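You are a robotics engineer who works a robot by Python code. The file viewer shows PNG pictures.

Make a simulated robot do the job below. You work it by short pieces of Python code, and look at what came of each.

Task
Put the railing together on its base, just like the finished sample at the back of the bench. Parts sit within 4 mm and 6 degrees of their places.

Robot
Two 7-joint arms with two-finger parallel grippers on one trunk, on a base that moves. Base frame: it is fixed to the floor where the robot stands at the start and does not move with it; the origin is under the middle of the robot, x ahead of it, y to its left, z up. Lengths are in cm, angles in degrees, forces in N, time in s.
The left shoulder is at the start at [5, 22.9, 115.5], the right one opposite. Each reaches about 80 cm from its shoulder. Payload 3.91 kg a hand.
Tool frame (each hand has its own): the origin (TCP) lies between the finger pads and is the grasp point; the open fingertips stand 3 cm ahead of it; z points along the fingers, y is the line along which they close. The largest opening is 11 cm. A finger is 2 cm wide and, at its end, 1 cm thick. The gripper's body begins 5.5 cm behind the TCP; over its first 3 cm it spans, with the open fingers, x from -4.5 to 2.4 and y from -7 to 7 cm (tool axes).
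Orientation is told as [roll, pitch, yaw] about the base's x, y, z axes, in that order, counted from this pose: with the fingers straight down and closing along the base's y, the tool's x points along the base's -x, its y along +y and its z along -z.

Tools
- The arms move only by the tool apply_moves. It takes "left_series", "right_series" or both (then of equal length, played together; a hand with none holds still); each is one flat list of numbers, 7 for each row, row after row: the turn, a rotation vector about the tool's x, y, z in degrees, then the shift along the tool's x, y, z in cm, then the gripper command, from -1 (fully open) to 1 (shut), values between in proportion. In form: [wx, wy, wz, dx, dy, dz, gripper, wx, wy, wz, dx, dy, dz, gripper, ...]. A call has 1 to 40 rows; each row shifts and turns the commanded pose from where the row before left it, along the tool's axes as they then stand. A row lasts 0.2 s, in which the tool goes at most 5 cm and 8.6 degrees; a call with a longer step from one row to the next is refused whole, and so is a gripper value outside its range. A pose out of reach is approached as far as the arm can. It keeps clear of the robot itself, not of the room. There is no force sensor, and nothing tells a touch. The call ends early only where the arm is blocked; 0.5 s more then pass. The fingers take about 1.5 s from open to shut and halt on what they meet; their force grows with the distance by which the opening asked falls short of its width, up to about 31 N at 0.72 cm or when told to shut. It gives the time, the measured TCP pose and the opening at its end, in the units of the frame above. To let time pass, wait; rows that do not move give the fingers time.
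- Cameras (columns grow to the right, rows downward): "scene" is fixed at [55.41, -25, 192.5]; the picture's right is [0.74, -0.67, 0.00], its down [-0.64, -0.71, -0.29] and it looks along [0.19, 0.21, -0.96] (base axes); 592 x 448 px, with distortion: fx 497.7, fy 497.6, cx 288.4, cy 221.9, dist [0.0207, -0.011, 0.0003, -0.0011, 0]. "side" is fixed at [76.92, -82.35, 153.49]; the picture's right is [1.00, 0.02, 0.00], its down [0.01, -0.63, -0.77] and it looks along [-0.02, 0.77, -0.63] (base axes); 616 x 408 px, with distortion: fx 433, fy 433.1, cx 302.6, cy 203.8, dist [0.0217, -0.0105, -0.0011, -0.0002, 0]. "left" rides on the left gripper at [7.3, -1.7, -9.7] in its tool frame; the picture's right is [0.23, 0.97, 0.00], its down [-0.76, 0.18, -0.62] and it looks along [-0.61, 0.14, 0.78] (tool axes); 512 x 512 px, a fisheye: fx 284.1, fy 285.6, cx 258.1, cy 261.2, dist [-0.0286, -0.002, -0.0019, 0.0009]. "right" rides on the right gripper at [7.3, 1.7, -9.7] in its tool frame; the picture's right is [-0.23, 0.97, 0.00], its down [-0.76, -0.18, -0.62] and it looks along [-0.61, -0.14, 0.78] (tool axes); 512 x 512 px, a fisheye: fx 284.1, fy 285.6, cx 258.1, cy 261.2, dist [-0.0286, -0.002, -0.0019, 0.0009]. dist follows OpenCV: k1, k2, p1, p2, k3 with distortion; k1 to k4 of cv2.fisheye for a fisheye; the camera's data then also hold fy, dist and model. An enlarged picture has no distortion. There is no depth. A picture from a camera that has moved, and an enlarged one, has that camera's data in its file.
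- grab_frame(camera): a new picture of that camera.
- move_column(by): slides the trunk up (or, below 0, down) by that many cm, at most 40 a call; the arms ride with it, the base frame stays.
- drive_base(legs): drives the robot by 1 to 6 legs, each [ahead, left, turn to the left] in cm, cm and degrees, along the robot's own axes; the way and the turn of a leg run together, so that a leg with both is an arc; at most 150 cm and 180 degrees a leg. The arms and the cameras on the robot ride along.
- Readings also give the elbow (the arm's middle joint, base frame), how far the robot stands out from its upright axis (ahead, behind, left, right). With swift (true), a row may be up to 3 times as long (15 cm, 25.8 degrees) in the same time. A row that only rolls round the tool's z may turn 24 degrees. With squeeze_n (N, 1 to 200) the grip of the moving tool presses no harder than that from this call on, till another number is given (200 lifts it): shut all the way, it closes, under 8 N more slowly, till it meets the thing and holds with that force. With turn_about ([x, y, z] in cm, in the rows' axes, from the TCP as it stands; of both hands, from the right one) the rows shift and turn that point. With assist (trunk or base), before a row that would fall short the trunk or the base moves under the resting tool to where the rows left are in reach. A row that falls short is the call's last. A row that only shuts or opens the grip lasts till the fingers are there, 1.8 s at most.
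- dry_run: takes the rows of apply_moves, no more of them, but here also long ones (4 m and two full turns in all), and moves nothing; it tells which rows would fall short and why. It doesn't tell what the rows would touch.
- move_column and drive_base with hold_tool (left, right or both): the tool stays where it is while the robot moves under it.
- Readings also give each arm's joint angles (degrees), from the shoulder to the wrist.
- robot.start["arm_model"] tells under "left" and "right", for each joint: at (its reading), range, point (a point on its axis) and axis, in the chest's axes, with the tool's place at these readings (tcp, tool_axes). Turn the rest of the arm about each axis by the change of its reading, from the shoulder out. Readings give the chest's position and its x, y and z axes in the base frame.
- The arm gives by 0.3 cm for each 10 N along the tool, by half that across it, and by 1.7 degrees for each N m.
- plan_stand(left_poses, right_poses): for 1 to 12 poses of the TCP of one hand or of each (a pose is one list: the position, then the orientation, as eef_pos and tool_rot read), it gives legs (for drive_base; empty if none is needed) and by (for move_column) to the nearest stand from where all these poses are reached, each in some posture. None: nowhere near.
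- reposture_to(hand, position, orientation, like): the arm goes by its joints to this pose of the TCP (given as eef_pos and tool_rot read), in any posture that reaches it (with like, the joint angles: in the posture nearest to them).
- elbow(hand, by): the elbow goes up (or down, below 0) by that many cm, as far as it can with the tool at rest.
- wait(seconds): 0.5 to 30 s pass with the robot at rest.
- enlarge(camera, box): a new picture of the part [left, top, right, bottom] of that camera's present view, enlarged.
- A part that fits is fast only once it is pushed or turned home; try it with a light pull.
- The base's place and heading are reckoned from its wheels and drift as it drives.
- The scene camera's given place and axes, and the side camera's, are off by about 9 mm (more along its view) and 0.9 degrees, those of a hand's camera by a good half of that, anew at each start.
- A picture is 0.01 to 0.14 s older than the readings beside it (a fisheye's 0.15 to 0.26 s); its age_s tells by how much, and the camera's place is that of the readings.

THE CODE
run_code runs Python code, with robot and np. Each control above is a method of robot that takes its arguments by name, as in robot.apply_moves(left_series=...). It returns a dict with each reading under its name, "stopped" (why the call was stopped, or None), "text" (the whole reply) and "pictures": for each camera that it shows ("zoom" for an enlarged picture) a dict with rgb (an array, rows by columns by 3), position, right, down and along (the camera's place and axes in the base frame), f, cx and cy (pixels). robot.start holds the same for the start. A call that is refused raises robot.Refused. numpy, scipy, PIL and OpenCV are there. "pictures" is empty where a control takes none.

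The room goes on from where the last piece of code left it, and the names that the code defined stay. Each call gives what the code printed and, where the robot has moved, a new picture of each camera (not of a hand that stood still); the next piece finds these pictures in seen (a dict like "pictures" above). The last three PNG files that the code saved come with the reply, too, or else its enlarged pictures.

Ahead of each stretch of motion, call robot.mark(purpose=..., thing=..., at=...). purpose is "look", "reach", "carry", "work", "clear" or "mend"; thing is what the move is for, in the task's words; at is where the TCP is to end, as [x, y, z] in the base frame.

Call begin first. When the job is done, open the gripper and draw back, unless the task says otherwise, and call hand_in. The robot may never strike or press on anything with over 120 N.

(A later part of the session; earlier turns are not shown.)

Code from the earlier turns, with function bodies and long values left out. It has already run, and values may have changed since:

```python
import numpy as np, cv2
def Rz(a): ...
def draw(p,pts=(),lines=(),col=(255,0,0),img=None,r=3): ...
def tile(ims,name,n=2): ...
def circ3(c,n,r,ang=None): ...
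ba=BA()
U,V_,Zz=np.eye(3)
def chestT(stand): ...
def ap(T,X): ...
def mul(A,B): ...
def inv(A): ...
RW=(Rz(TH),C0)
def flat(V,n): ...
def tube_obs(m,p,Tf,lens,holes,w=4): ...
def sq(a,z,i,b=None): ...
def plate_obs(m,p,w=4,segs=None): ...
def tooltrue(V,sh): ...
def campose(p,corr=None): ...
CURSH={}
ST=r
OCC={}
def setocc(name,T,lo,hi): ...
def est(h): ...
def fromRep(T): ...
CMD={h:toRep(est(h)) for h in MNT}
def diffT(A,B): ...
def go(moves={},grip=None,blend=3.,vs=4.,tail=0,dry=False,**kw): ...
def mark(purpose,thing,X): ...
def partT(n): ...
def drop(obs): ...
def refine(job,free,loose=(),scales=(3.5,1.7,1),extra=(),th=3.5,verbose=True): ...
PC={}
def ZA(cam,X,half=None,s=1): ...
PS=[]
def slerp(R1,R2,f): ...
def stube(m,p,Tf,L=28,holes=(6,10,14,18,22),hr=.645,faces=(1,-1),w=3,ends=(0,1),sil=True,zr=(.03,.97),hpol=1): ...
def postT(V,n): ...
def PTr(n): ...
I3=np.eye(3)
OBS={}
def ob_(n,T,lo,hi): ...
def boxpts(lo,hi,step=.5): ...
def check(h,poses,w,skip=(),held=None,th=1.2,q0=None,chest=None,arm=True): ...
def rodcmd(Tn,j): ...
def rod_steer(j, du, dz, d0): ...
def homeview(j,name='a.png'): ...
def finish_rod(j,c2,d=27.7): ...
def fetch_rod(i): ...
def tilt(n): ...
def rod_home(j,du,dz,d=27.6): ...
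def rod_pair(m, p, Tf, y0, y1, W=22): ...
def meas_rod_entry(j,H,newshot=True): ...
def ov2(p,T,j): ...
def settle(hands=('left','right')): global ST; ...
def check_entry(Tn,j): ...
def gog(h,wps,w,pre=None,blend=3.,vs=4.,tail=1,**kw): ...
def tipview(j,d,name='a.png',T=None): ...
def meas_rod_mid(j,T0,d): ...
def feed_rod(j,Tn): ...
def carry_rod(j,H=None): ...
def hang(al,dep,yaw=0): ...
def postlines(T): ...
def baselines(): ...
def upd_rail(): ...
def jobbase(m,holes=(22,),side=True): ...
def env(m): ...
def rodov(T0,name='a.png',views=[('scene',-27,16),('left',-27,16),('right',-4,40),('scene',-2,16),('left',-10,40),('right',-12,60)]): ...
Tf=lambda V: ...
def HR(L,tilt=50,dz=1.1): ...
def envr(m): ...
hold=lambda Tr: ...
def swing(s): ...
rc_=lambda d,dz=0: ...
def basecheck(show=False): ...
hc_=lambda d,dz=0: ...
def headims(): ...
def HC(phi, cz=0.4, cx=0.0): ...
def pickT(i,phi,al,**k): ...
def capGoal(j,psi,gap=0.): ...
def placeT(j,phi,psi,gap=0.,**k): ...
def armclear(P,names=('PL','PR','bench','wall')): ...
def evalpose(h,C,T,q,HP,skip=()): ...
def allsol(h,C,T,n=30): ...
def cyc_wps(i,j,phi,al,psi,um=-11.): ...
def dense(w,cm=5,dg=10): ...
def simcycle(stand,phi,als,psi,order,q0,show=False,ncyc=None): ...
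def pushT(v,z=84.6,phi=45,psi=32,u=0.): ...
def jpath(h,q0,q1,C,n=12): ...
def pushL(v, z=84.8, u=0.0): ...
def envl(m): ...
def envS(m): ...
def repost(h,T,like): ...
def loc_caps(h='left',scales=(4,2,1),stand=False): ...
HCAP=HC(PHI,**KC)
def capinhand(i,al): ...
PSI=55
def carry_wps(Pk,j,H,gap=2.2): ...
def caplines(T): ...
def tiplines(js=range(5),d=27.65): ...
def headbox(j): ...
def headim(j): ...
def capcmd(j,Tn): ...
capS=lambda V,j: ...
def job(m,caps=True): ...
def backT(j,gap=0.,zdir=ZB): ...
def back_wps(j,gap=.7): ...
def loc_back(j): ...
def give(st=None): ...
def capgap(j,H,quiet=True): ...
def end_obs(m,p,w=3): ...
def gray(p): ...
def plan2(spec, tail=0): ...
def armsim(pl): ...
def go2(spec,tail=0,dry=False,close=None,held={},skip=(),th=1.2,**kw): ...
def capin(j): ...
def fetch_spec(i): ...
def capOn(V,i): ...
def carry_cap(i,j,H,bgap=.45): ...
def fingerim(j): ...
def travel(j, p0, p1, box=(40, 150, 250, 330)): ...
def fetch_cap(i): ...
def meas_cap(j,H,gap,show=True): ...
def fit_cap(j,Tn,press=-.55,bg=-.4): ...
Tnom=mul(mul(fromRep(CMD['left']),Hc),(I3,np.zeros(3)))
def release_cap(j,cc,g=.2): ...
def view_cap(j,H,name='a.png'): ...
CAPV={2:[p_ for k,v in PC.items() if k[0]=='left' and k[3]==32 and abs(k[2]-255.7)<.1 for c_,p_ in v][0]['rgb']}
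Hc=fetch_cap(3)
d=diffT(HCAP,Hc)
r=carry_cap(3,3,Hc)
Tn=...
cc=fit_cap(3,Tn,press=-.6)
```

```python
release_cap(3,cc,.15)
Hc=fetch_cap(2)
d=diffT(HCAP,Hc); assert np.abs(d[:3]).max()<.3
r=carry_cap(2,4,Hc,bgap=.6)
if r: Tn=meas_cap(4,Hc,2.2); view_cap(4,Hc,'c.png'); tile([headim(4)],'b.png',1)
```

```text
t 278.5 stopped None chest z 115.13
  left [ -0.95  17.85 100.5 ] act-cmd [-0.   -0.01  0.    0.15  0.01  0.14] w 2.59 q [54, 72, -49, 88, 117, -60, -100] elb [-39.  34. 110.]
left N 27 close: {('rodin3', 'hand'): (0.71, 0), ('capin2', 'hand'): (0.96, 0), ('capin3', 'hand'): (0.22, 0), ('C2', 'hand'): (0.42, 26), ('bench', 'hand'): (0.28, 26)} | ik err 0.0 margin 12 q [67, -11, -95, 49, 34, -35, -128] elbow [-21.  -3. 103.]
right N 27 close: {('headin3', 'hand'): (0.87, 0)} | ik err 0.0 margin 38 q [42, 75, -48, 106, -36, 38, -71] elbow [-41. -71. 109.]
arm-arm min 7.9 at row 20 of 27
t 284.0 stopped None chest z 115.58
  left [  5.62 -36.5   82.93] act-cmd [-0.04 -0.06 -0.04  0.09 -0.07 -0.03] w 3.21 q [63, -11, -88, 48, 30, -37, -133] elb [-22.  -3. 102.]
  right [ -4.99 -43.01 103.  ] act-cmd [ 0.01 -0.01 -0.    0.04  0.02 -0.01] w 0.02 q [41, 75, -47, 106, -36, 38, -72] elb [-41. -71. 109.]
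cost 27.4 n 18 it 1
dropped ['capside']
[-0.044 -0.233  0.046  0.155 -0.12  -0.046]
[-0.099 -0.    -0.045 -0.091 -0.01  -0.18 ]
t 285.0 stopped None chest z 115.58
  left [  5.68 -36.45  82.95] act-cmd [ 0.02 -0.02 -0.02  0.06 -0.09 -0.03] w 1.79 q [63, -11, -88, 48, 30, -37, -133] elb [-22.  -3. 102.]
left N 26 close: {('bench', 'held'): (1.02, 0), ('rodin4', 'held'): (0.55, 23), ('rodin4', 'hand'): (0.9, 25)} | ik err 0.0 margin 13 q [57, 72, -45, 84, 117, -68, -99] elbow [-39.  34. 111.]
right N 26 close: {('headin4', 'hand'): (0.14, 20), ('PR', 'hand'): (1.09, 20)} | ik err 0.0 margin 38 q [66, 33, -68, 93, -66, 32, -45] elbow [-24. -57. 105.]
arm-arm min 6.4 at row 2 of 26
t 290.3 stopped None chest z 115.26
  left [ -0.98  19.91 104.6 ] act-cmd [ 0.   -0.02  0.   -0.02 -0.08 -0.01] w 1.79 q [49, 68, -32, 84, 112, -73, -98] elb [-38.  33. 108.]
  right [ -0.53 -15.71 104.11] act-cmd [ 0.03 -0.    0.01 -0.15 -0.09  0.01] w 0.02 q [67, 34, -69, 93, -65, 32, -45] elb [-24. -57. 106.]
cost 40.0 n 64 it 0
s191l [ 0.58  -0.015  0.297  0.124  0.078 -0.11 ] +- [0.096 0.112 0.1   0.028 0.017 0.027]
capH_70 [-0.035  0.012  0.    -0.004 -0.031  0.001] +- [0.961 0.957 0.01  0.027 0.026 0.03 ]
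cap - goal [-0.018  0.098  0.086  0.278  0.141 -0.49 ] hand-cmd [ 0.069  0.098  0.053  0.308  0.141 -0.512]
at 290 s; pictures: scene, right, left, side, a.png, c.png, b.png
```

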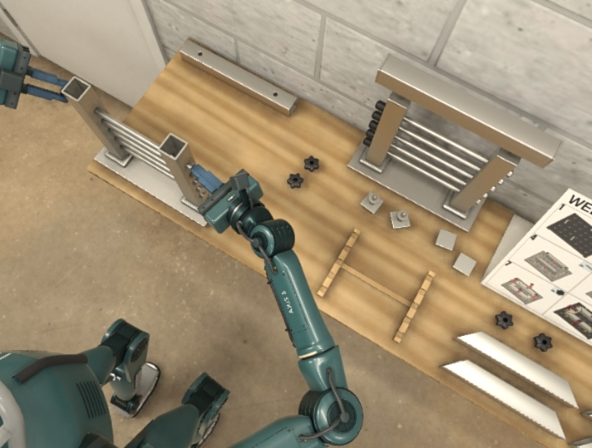

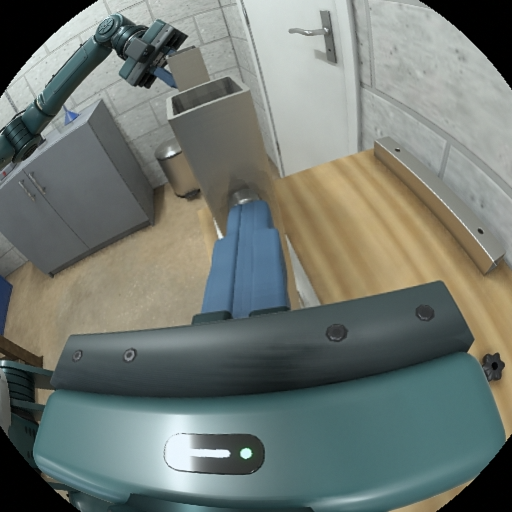

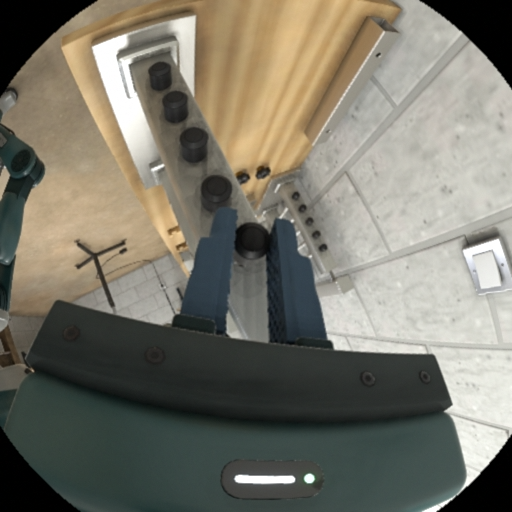

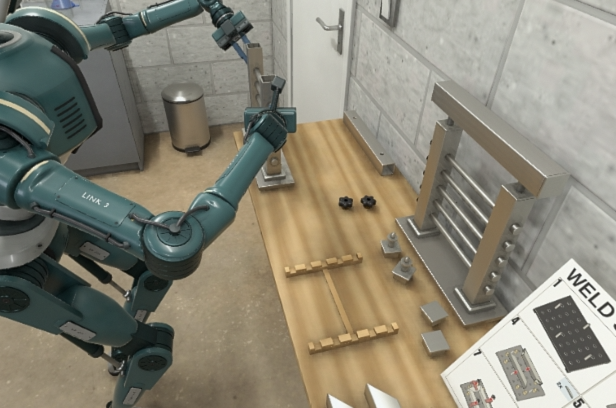

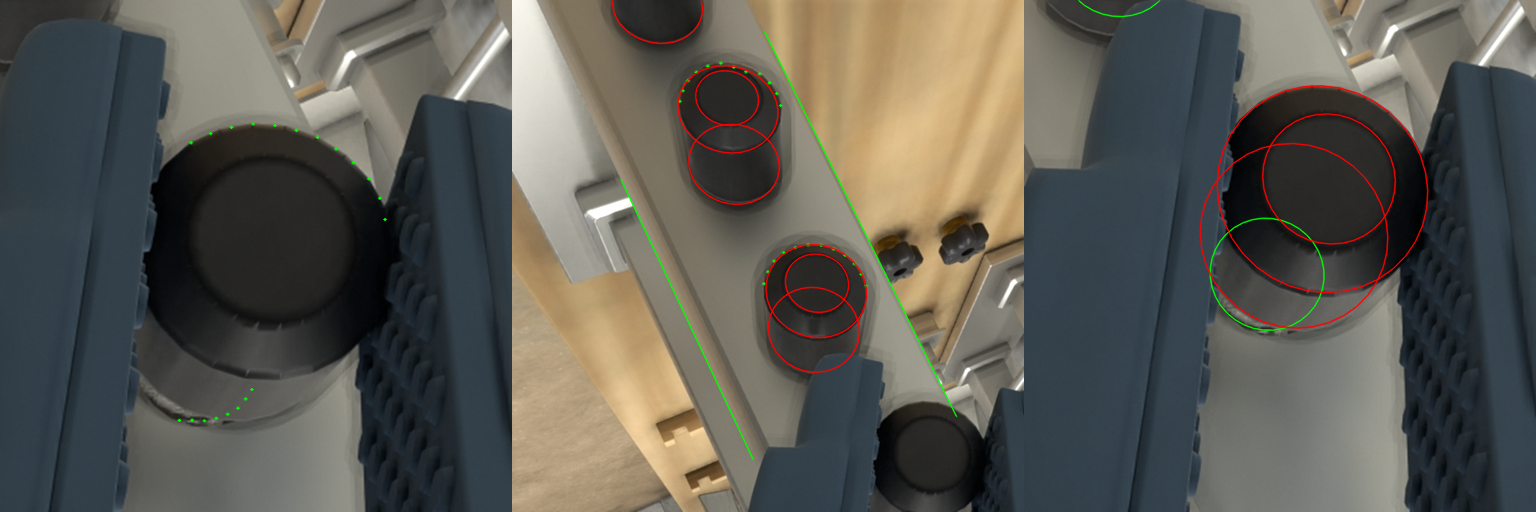

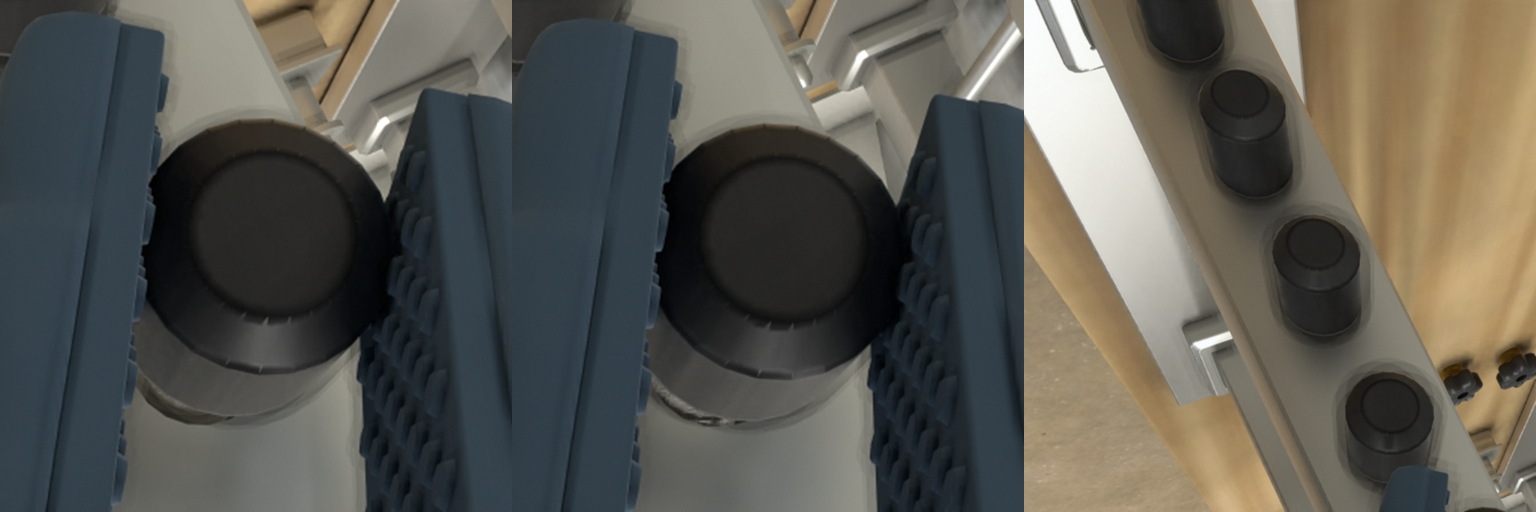

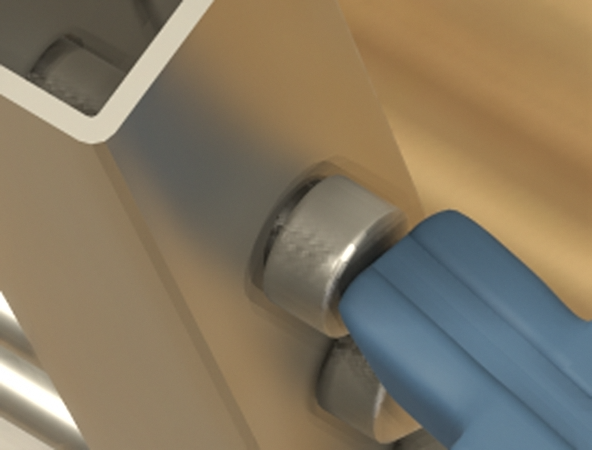

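```python
Tn=(Tn[0],Tn[1]+[0,0,-.04])
cc=fit_cap(4,Tn,press=-.55)
```

```text
t 291.8 stopped None chest z 115.26
  left [ -0.97  18.41 104.51] act-cmd [ 0.02 -0.02  0.03  0.21  0.01 -0.11] w 1.79 q [48, 68, -32, 87, 111, -70, -95] elb [-38.  33. 108.]
  right [ -0.54 -15.34 104.11] act-cmd [ 0.02 -0.02  0.01 -0.07 -0.08  0.06] w 0.02 q [67, 33, -70, 92, -65, 32, -45] elb [-23. -57. 106.]
{'left': [0.04, -0.09, 0.15], 'right': [0.01, -0.06, -0.04]}
t 293.7 stopped None chest z 115.27
  left [ -0.97  17.66 104.54] act-cmd [0.01 0.58 0.06 0.88 0.07 0.67] w 1.79 q [50, 69, -35, 89, 110, -69, -93] elb [-38.  33. 109.]
  right [ -0.33 -15.4  104.18] act-cmd [ 0.23 -0.7   0.08 -0.47 -0.17 -0.29] w 0.02 q [68, 33, -71, 93, -65, 31, -45] elb [-23. -57. 106.]
pressed {'left': [-0.04, 0.65, 0.16], 'right': [0.19, -0.64, 0.09]} travel 2.26
t 295.1 stopped None chest z 115.27
  left [ -0.97  17.88 104.47] act-cmd [ 0.02 -0.05 -0.    0.35 -0.03 -0.07] w 1.79 q [50, 68, -34, 88, 111, -69, -94] elb [-38.  33. 108.]
  right [ -0.53 -15.32 104.09] act-cmd [ 0.03 -0.02 -0.01 -0.17 -0.09 -0.  ] w 0.02 q [68, 33, -71, 93, -64, 31, -45] elb [-23. -57. 106.]
pulled {'left': [0.04, -0.16, 0.0], 'right': [0.12, -0.01, -0.02]} travel 2.16
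at 295 s; pictures: scene, right, left, side, b.png
```

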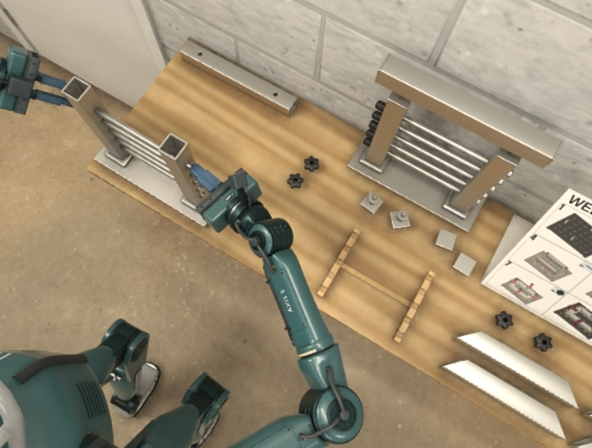

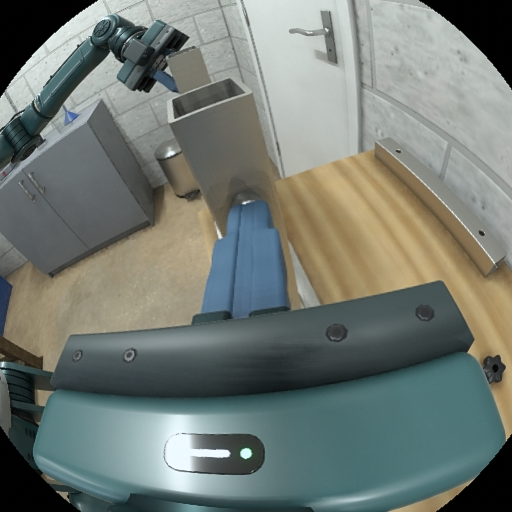

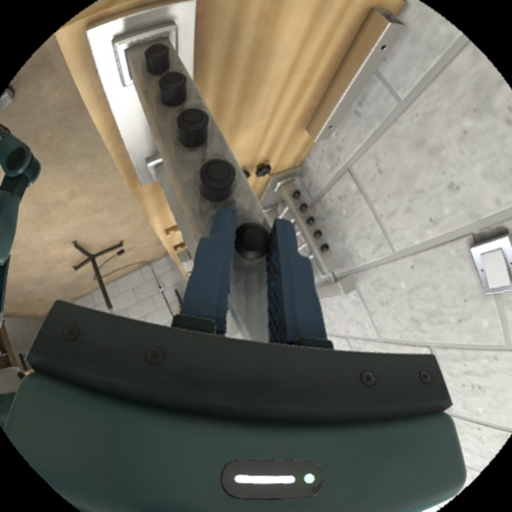

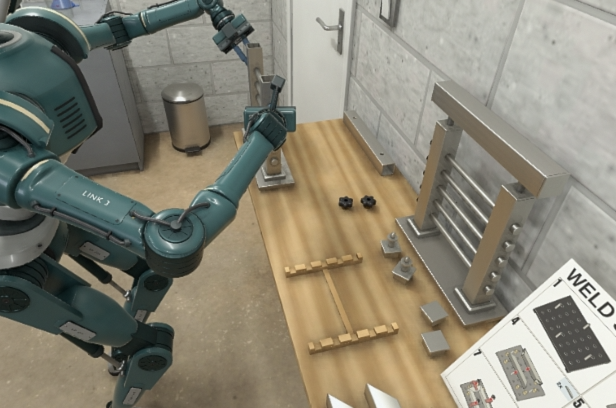

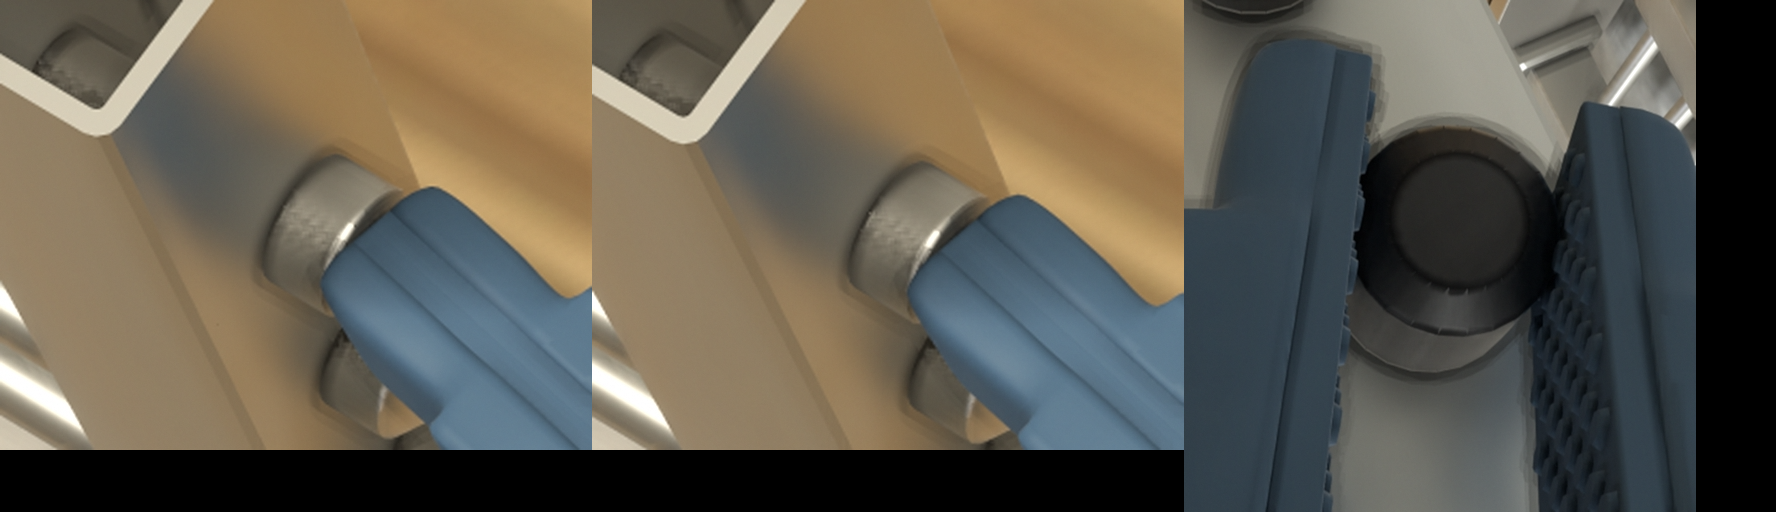

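```python
s=CURSH['left']; ba.v['cgap']=np.full(5,.08)
def job(m):
    PS[:]=[]; Tp=postT(ba.v,'PL')
    for i in range(4):
        p=ZA('left',ap(capOn(ba.v,i),[0,0,1]),28)
        m.circ(p,lambda V,i=i:(ap(capOn(V,i),[0,0,1.8]),capOn(V,i)[0][:,2],.931),'sh',w=3,pol=1,side=-1,px=2,n=24)
        m.circ(p,lambda V,i=i:(ap(capOn(V,i),[0,0,2.117]),capOn(V,i)[0][:,2],.573),'top',w=3,px=3,n=16); PS.append(p)
    for i in range(5): setocc('cap%d'%i,capOn(ba.v,i),(-.95,-.95,0),(.95,.95,2.1))
    p=ZA('left',ap(Tp,[0,2,10]),80); stube(m,p,lambda V:postT(V,'PL'),ends=(),holes=(),zr=(.07,.6))
    p=ZA('left',ap(Tp,[0,2,1]),50); plate_obs(m,p,3); m.line(p,lambda V:ap(postT(V,'PL'),[[-2.5,2.97,0],[2.5,2.97,0]]),'colb',w=3,t0=0,t1=1,px=2); PS.append(p)
    p=ZA('left',ap(flat(ba.v,'rail'),[0,11,3.9]),60); tube_obs(m,p,lambda V:flat(V,'rail'),lambda V:V['rlen'],[(lambda V,j=j:j*V['hole'][2],lambda V:V['hole'][3]) for j in (-1,1)],3); PS.append(p)
    for k in [k for k in OCC if k.startswith('cap')]: OCC.pop(k)
m=refine(job,[s,'cgap'],scales=(3,1.7,1)); ba.show(s,'cgap'); tile([m.img(p) for p in PS],'a.png',3); drop(m.new)
tile([headim(1),headim(3)],'b.png',2)
```

```text
cost 64.2 n 152 it 0
s197l [ 0.031 -0.036  0.     0.059  0.019 -0.061] +- [0.052 0.078 0.07  0.045 0.008 0.048]
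cgap [0.136 0.052 0.13  0.087 0.1  ] +- [0.052 0.052 0.054 0.06  0.5  ]
at 295 s; pictures: a.png, b.png
```

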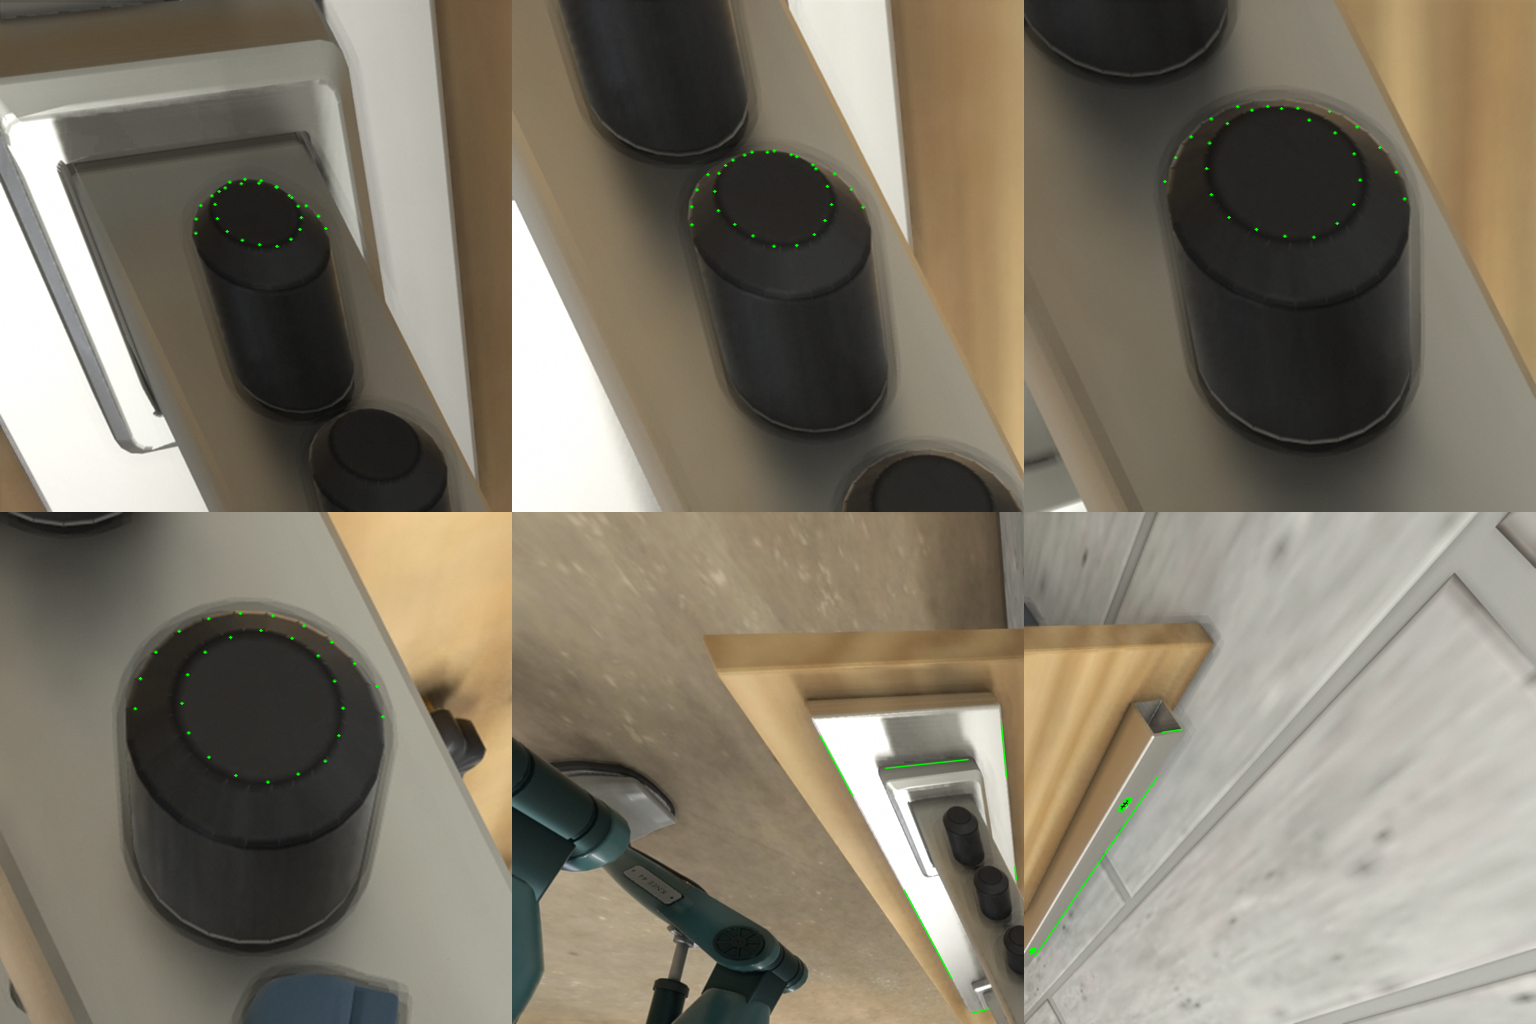

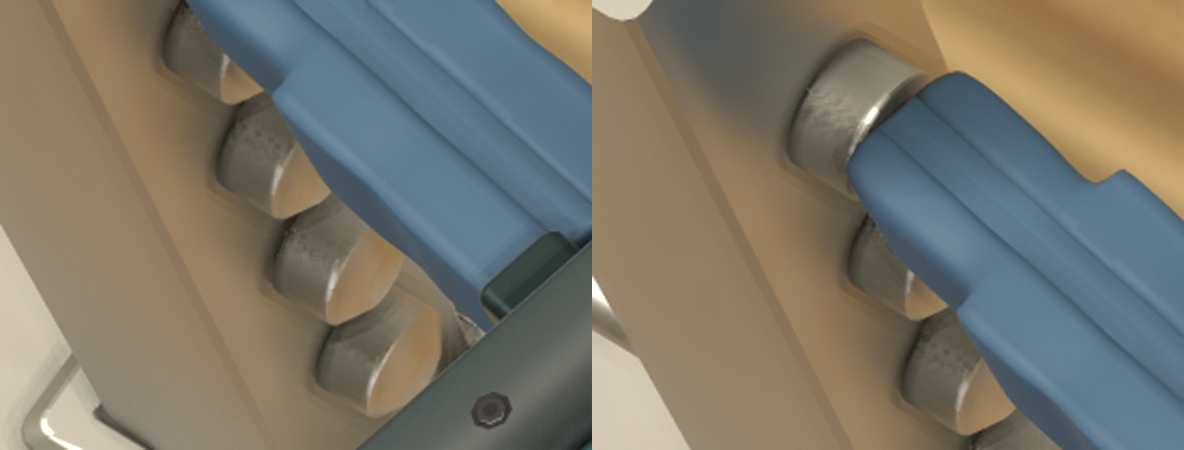

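```python
print(robot.start['arm_model']['left']['slides']); print({k:ST[k] for k in ST if k not in('text','pictures') and not k.startswith(('left','right'))})
print({n:ba.v[n] for n in ('sad1','sad2','plug1','plug2','rail','rlen','tube','hole')})
print({n:(OBS[n][0][1].round(1),OBS[n][1],OBS[n][2]) for n in ['sad1','sad1p','plug1','mitre','board','rackA','rackB','rail','switch','wall']})
ims=[ZA(c,ap(flat(ba.v,n),[0,0,3 if n[0]=='s' else 1.5]),hf)['rgb'] for c,hf in (('scene',20),('side',22)) for n in ('sad1','sad2','plug1')]
tile(ims,'a.png',3)
tile([ZA('side',ap(RW,[31.3,-61,112]),30)['rgb'],ZA('side',ap(RW,[31.3,-39.3,112]),24)['rgb'],ZA('left',ap(RW,[31.3,-38,112]),20)['rgb']],'b.png',3)
```

```text
[False, False, False, False, False, False, False]
{'stopped': None, 'time': 295.1, 'trunk travel left (down, up)': [-37.4, 12.9], 'robot x, y, heading': [17.12, -6.15, 14.9], 'stands out': [57.5, 29.5, 57.5, 45.4], 'chest position': [17.37, -5.84, 115.27], 'chest axes': [[0.9667, 0.2559, -0.0001], [-0.2559, 0.9667, 0.0001], [0.0001, -0.0001, 1.0]]}
{'sad1': array([ 20.86, -44.07,  -6.4 ]), 'sad2': array([ 20.612, -51.592,  40.378]), 'plug1': array([ 22.2, -62.8,  11. ]), 'plug2': array([ 19.3, -68.9,  -1.2]), 'rail': array([31.513,  0.611,  1.544]), 'rlen': array([16.275, 16.03 ]), 'tube': array([1.993, 0.286, 0.258]), 'hole': array([ 4.004,  0.647, 11.017,  0.556])}
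{'sad1': (array([ 20.9, -44.1,  80. ]), array([-2., -2.,  0.]), array([2.  , 2.  , 2.55])), 'sad1p': (array([ 20.9, -44.1,  80. ]), array([-1.1, -1.1,  0. ]), array([1.1, 1.1, 6.6])), 'plug1': (array([ 22.2, -62.8,  80. ]), array([-2., -2.,  0.]), array([2. , 2. , 2.5])), 'mitre': (array([ -3. , -74.5,  80. ]), array([ -1.5, -32. ,   0. ]), array([12.,  0.,  4.])), 'board': (array([ 19. , -73.5,  80. ]), array([  0., -60.,   0.]), array([18.,  0., 32.])), 'rackA': (array([ -2.5, -45.2,  80. ]), array([-2.2 , -0.65,  0.  ]), array([16.6 ,  0.65,  2.2 ])), 'rackB': (array([ -2., -64.,  80.]), array([-2.2 , -0.65,  0.  ]), array([16.6 ,  0.65,  2.2 ])), 'rail': (array([31.5,  0.6, 80. ]), array([ -2., -16.,   0.]), array([ 2., 16.,  4.])), 'switch': (array([36.6,  0. , 80. ]), array([-2.,  0., 34.]), array([ 0., 12., 48.])), 'wall': (array([36.6,  0. , 80. ]), array([   0., -300.,  -80.]), array([ 10., 300., 200.]))}
at 295 s; pictures: a.png, b.png
```

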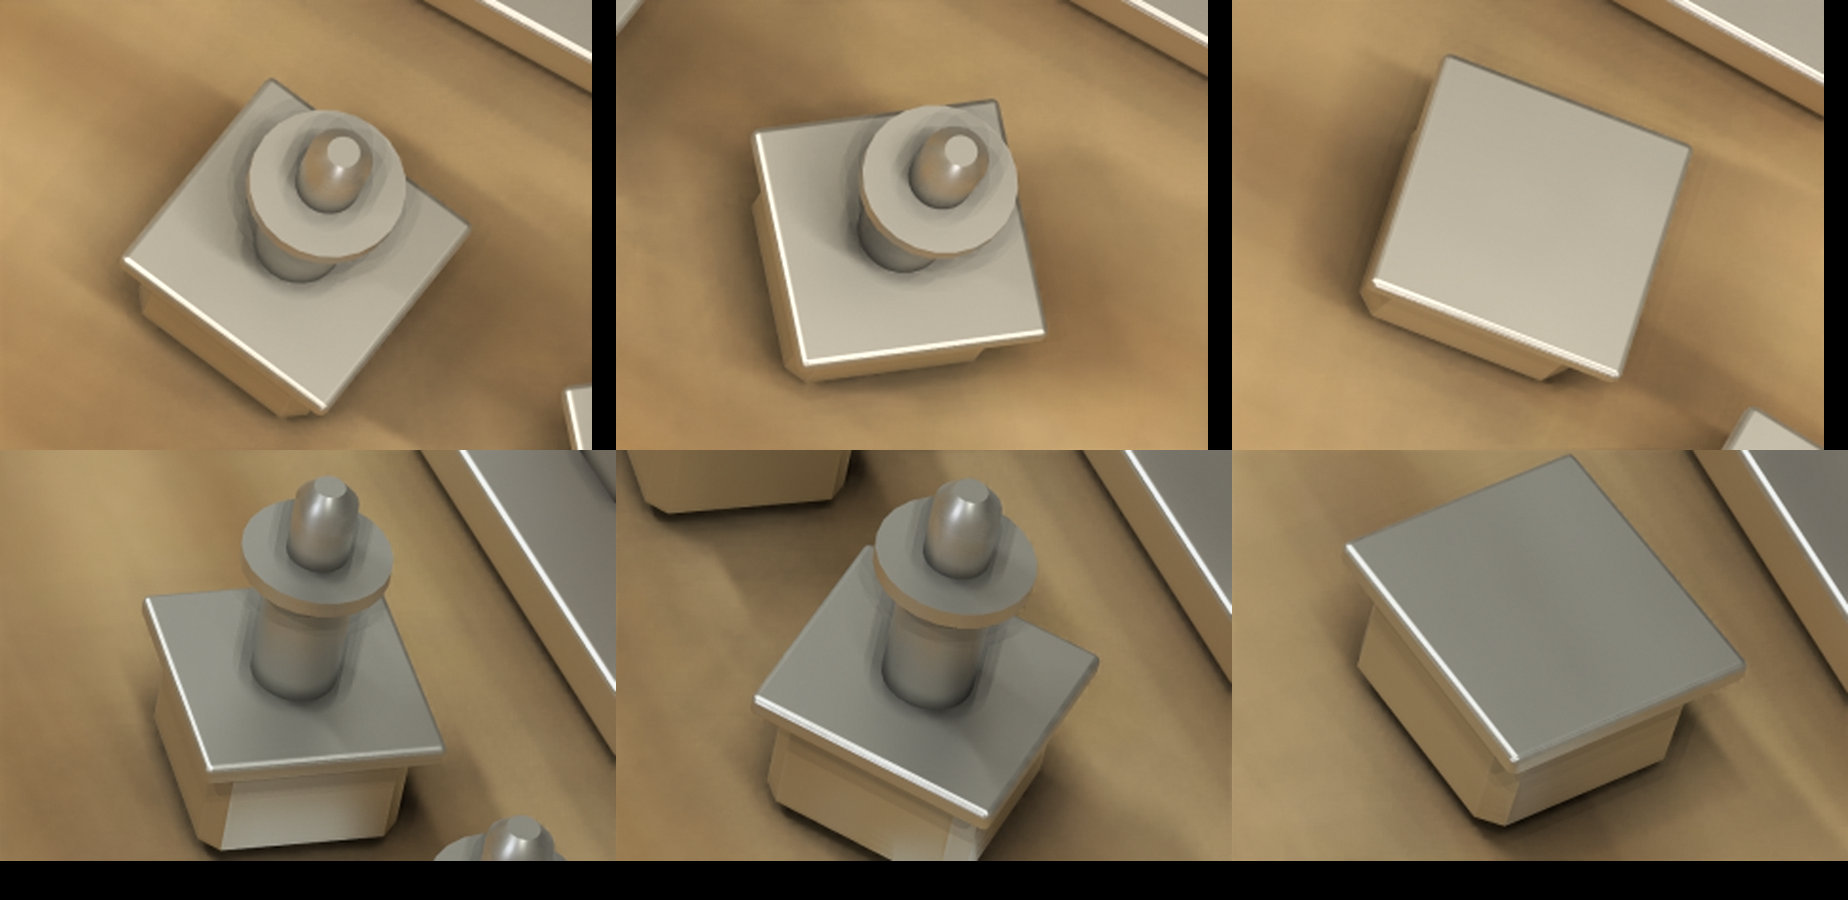

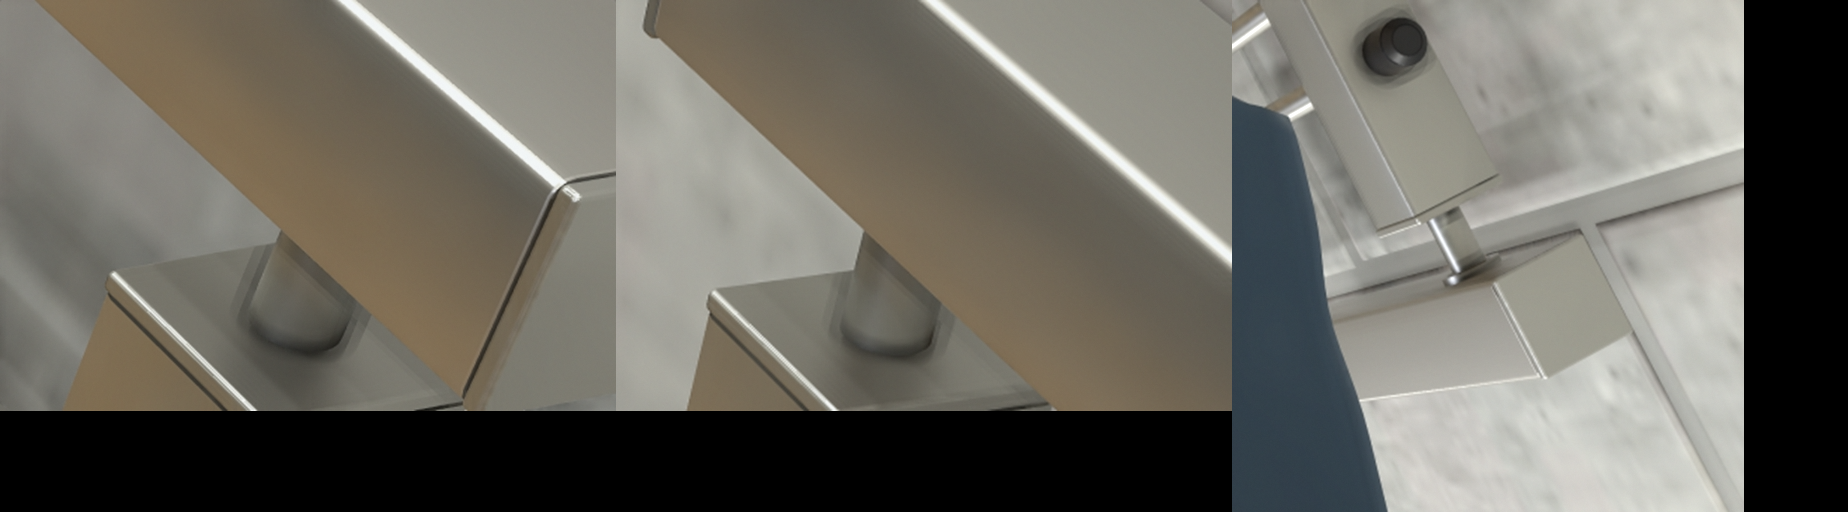

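```python
ba.add('sd',np.array([2.0,2.53,.3,1.15,3.0,4.1,.25]),np.array([.05,.2,.05,.2,.4,.4,.1]))  # half width, plate top, thickness, disc r, disc top, pin top, pin r
def topT(V,n): return mul(flat(V,n),(I3,np.array([0,0,V['sd'][1]])))
def sq_obs(m,p,Tf,saddle=False,w=3,near=True):
    V=m.ba.v; T=Tf(V); cam=ap(inv(T),campose(p,V)[1]); fr=.08
    if saddle: setocc('disc',T,(-1.15,-1.15,2.75),(1.15,1.15,3.05)); setocc('stem',T,(-.7,-.7,.4),(.7,.7,4.1))
    for i in range(4):
        d=Rz(90*i)[:,0]; f=d@cam-2
        if f<0 and cam[2]>0:
            for a,b in ((0,.3),(.7,1)) if saddle else ((0,1),):
                m.cyl(p,lambda V,i=i:tuple(ap(Tf(V),sq(V['sd'][0]-fr,-fr,i,1.75)))+(fr,),'far%d'%i,w=w,out=T[0]@(d+[0,0,1]),t0=a,t1=b)
        elif f>1 and near: m.line(p,lambda V,i=i:ap(Tf(V),sq(V['sd'][0]-.015,-V['sd'][2]+.02,i,1.75)),'near%d'%i,w=w,t0=0,t1=1,px=2)
    if saddle:
        OCC.pop('disc'); OCC.pop('stem')
        if cam[2]>4:
            m.circ(p,lambda V:(ap(Tf(V),[0,0,V['sd'][4]]),Tf(V)[0][:,2],V['sd'][3]),'disc',w=w,px=2,n=16)
            m.circ(p,lambda V:(ap(Tf(V),[0,0,V['sd'][5]]),Tf(V)[0][:,2],V['sd'][6]),'pin',w=w,px=2,n=10)
def sqlines(T,saddle=False):
    c=np.array([[2,2],[2,-2],[-2,-2],[-2,2],[2,2]],float); V=ba.v
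    L=[ap(T,np.c_[c,np.zeros(5)]),ap(T,np.c_[c*.8,np.full(5,-V['sd'][1])])]
    if saddle: L+=[ap(T,circ3([0,0,V['sd'][4]],Zz,V['sd'][3])),ap(T,circ3([0,0,V['sd'][5]],Zz,V['sd'][6]))]
    return L
SM=['sad1','sad2','plug1','plug2']
ims=[]
for c,hf in (('scene',20),('side',22)):
    for n in ('sad1','sad2','plug2'):
        p=ZA(c,ap(flat(ba.v,n),[0,0,3 if n[0]=='s' else 1.5]),hf); ims.append(draw(p,lines=sqlines(topT(ba.v,n),n[0]=='s')))
tile(ims,'a.png',3); print([ba.pr[n] for n in SM])
```

```text
[(array([ 20.86, -44.07,  -6.4 ]), array([1000., 1000., 1000.])), (array([ 20.612, -51.592,  40.378]), array([1000., 1000., 1000.])), (array([ 22.2, -62.8,  11. ]), array([1000., 1000., 1000.])), (array([ 19.3, -68.9,  -1.2]), array([1000., 1000., 1000.]))]
at 295 s; pictures: a.png
```

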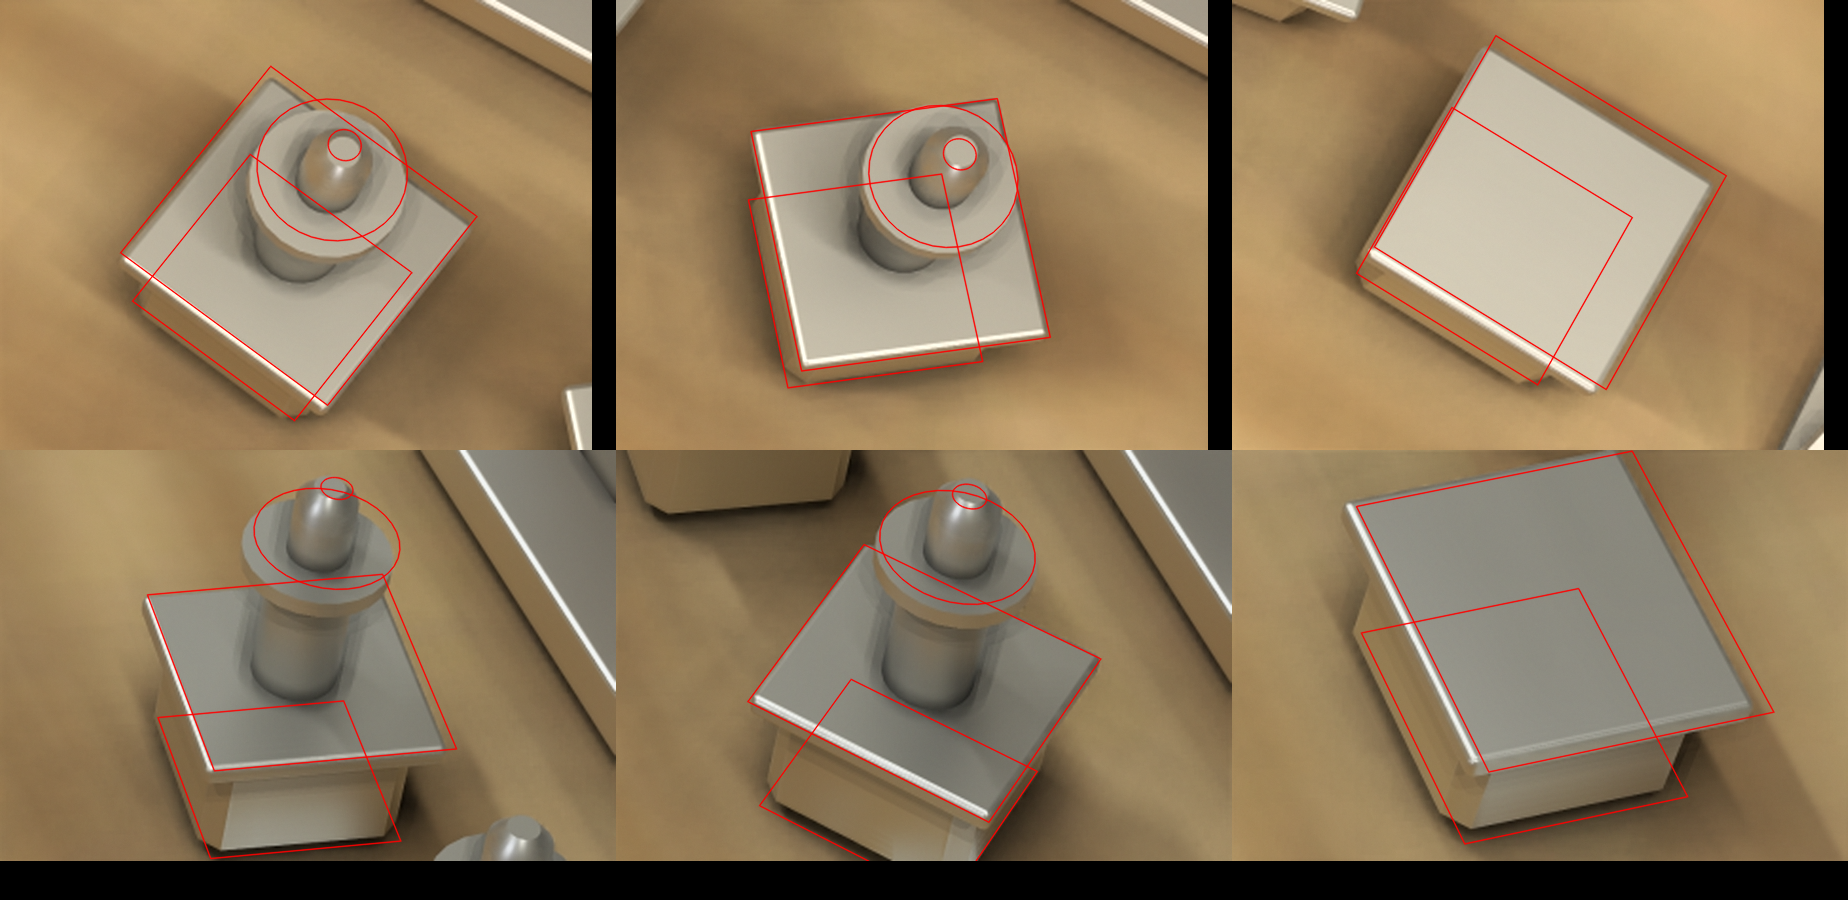

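```python
ba.v['sd'][[3,4,5]]=[1.2,2.75,4.1]; ba.v['sad1'][:2]+=[-.1,.03]; ba.v['plug2'][:2]+=[-.18,.12]
def job(m):
    PS[:]=[]
    for c,hf in (('scene',20),('side',22)):
        for n in SM:
            p=ZA(c,ap(flat(ba.v,n),[0,0,3 if n[0]=='s' else 1.5]),hf); sq_obs(m,p,lambda V,n=n:topT(V,n),n[0]=='s'); PS.append(p)
m=refine(job,SM+['sd'],scales=(3,1.7,1)); ba.show(*SM,'sd'); tile([cv2.resize(m.img(p),None,fx=.75,fy=.75,interpolation=cv2.INTER_AREA) for p in PS],'a.png',4); SMOBS=m.new
```

```text
cost 64.9 n 168 it 2
dropped ['far0', 'far1', 'far0', 'far0']
sad1 [ 20.713 -44.118  -6.107] +- [0.006 0.006 0.202]
sad2 [ 20.605 -51.576  40.125] +- [0.005 0.005 0.169]
plug1 [ 22.063 -62.669  10.233] +- [0.009 0.006 0.142]
plug2 [ 19.081 -68.817  -1.411] +- [0.006 0.007 0.134]
sd [1.928 2.667 0.212 1.195 2.679 4.078 0.25 ] +- [0.005 0.011 0.022 0.005 0.015 0.016 0.006]
at 295 s; pictures: a.png
```

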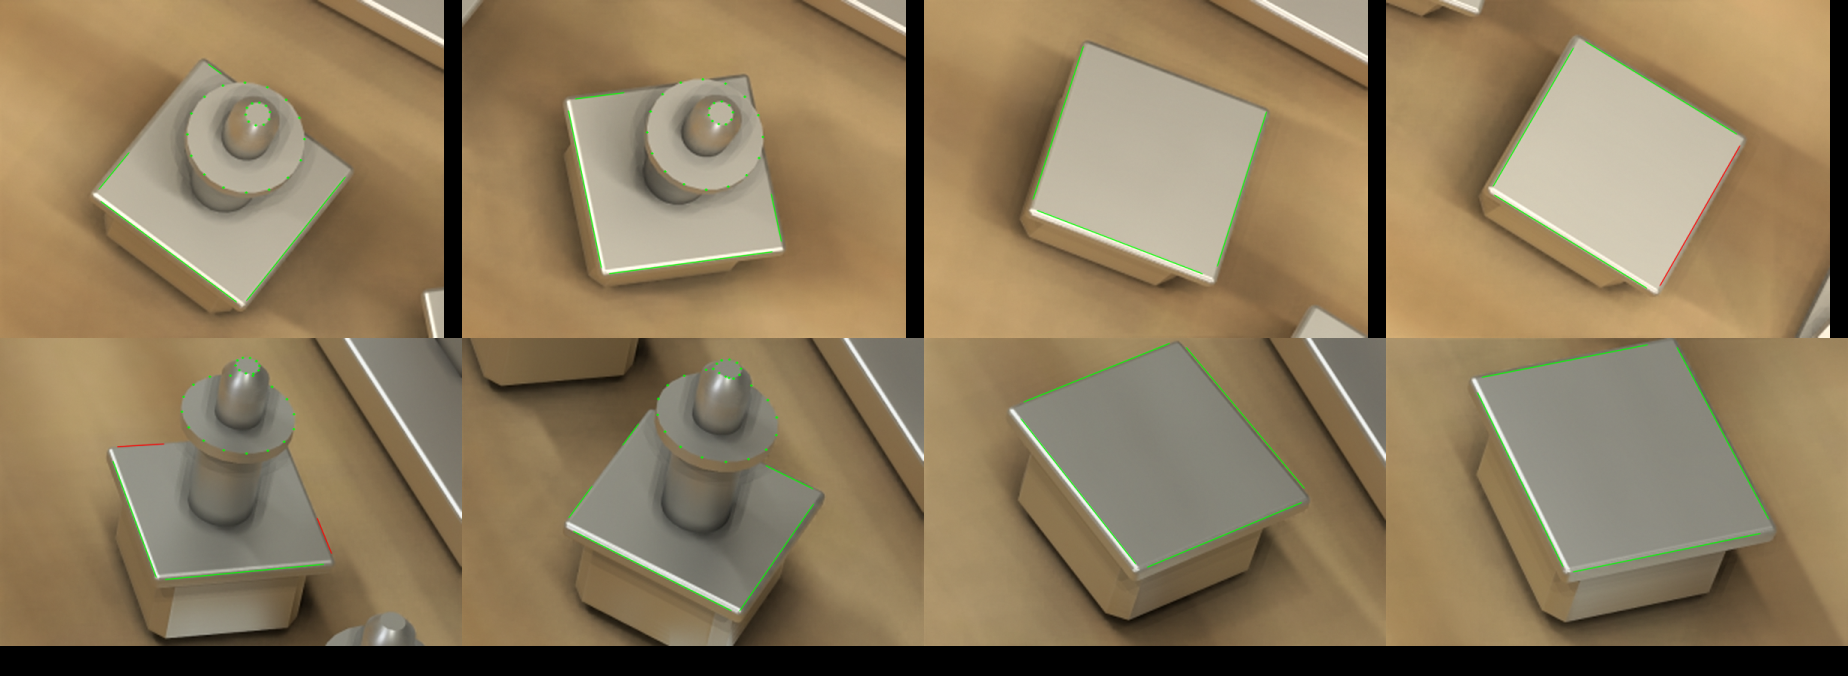

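```python
drop(SMOBS); ba.v['sd']=np.array([2.0,2.55,.3,1.195,2.8,4.2,.25])
for n in ('sad1','sad2'):
    ob_(n,partT(n),(-2,-2,0),(2,2,2.55)); ob_(n+'p',partT(n),(-1.2,-1.2,0),(1.2,1.2,6.75))
for n in ('plug1','plug2'): ob_(n,partT(n),(-2,-2,0),(2,2,2.55))
ob_('sample',(Rz(1.6),np.array([31.5,-50.3,80.])),(-2.1,-16.4,0),(2.1,16.4,36.8)); ob_('sbase',(Rz(1.6),np.array([31.5,-50.3,80.])),(-5,-16,0),(5,16,1.4))
HSAD=HC(45,cz=-.95,cx=0.)     # frame at the plate's top centre
def topR(n,k=0): T=mul(inv(RW),topT(ba.v,n)); return (T[0]@Rz(90*k),T[1])
def sadGoal(n,gap=0.): P=PTr(n); return (P[0]@Rz(90),ap(P,[0,0,28.3+gap]))
S1=(-43,-20,0,115.4); C=chestT(S1)
P2=mul(topR('sad2'),inv(HSAD)); P1=mul(topR('sad1'),inv(HSAD)); GL=mul(sadGoal('PL',3),inv(HSAD)); GR=mul(sadGoal('PR',3),inv(HSAD))
SB=ap(HSAD,boxpts((-1.9,-1.9,-2.55),(1.9,1.9,0),.8))
pre2=(P2[0],P2[1]-P2[0][:,2]*5+[0,0,4])
q=check('right',dense([est('right'),(slerp(est('right')[0],pre2[0],.5),np.array([2.,-35,103])),(pre2[0],pre2[1]+[-10.3,1.4,0])]),5.2,th=1.5)
q=check('right',dense([pre2,P2]),5.2,q0=q,chest=C,th=1.5)
up2=(P2[0],P2[1]+[-2,0,7]); mid=(slerp(P2[0],GL[0],.6),np.array([7.,-26,116])); 
q=check('right',dense([P2,up2,mid,(GL[0],GL[1]+[1,-12,5]),(GL[0],GL[1]+[0,0,1.5]),GL]),4,q0=q,chest=C,held=SB,skip=('sad2','sad2p'),th=2)
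pre1=(P1[0],P1[1]-P1[0][:,2]*3+[0,0,6])
q=check('right',dense([GL,(GL[0],GL[1]+[0,-6,4]),mid,pre1,P1]),5.2,q0=q,chest=C,skip=('sad2','sad2p'),th=1.5)
q=check('right',dense([P1,(P1[0],P1[1]+[-2,0,7]),(slerp(P1[0],GR[0],.6),np.array([7.,-26,113])),(GR[0],GR[1]+[0,-2,2]),GR]),4,q0=q,chest=C,held=SB,skip=('sad2','sad2p','sad1','sad1p'),th=2)
nl=fromRep(CMD['left']); LP=(nl[0],np.array([-17,28.5,109.]))
check('left',dense([nl,(nl[0],nl[1]+[-.3,3,.3]),LP]),2.6,th=1.5)
```

```text
right N 9 close: {} | ik err 0.0 margin 46 q [69, 62, -78, 76, -71, 43, -39] elbow [-33. -68. 110.]
right N 2 close: {('sad2p', 'hand'): (1.4, 1), ('sad2', 'hand'): (0.6, 1)} | ik err 0.0 margin 63 q [63, 51, -78, 65, -70, 37, -46] elbow [-19. -66. 106.]
right N 20 close: {('PL', 'held'): (0.75, 19)} | ik err 0.0 margin 1 q [105, -21, -84, 50, -65, 56, -21] elbow [-11. -30. 123.]
right N 19 close: {('sad1p', 'hand'): (1.4, 18), ('sad1', 'hand'): (0.6, 18)} | ik err 0.0 margin 8 q [77, 41, -103, 86, -148, 50, 81] elbow [-14. -62. 109.]
right N 13 close: {('PR', 'held'): (0.75, 12)} | ik err 0.0 margin 19 q [100, 21, -79, 94, -68, 60, -16] elbow [ -9. -52. 121.]
left N 5 close: {} | ik err 0.0 margin 11 q [47, 110, -52, 98, 153, -67, -124] elbow [-55.  34. 123.]
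at 295 s; pictures: none, as the robot has not moved
```

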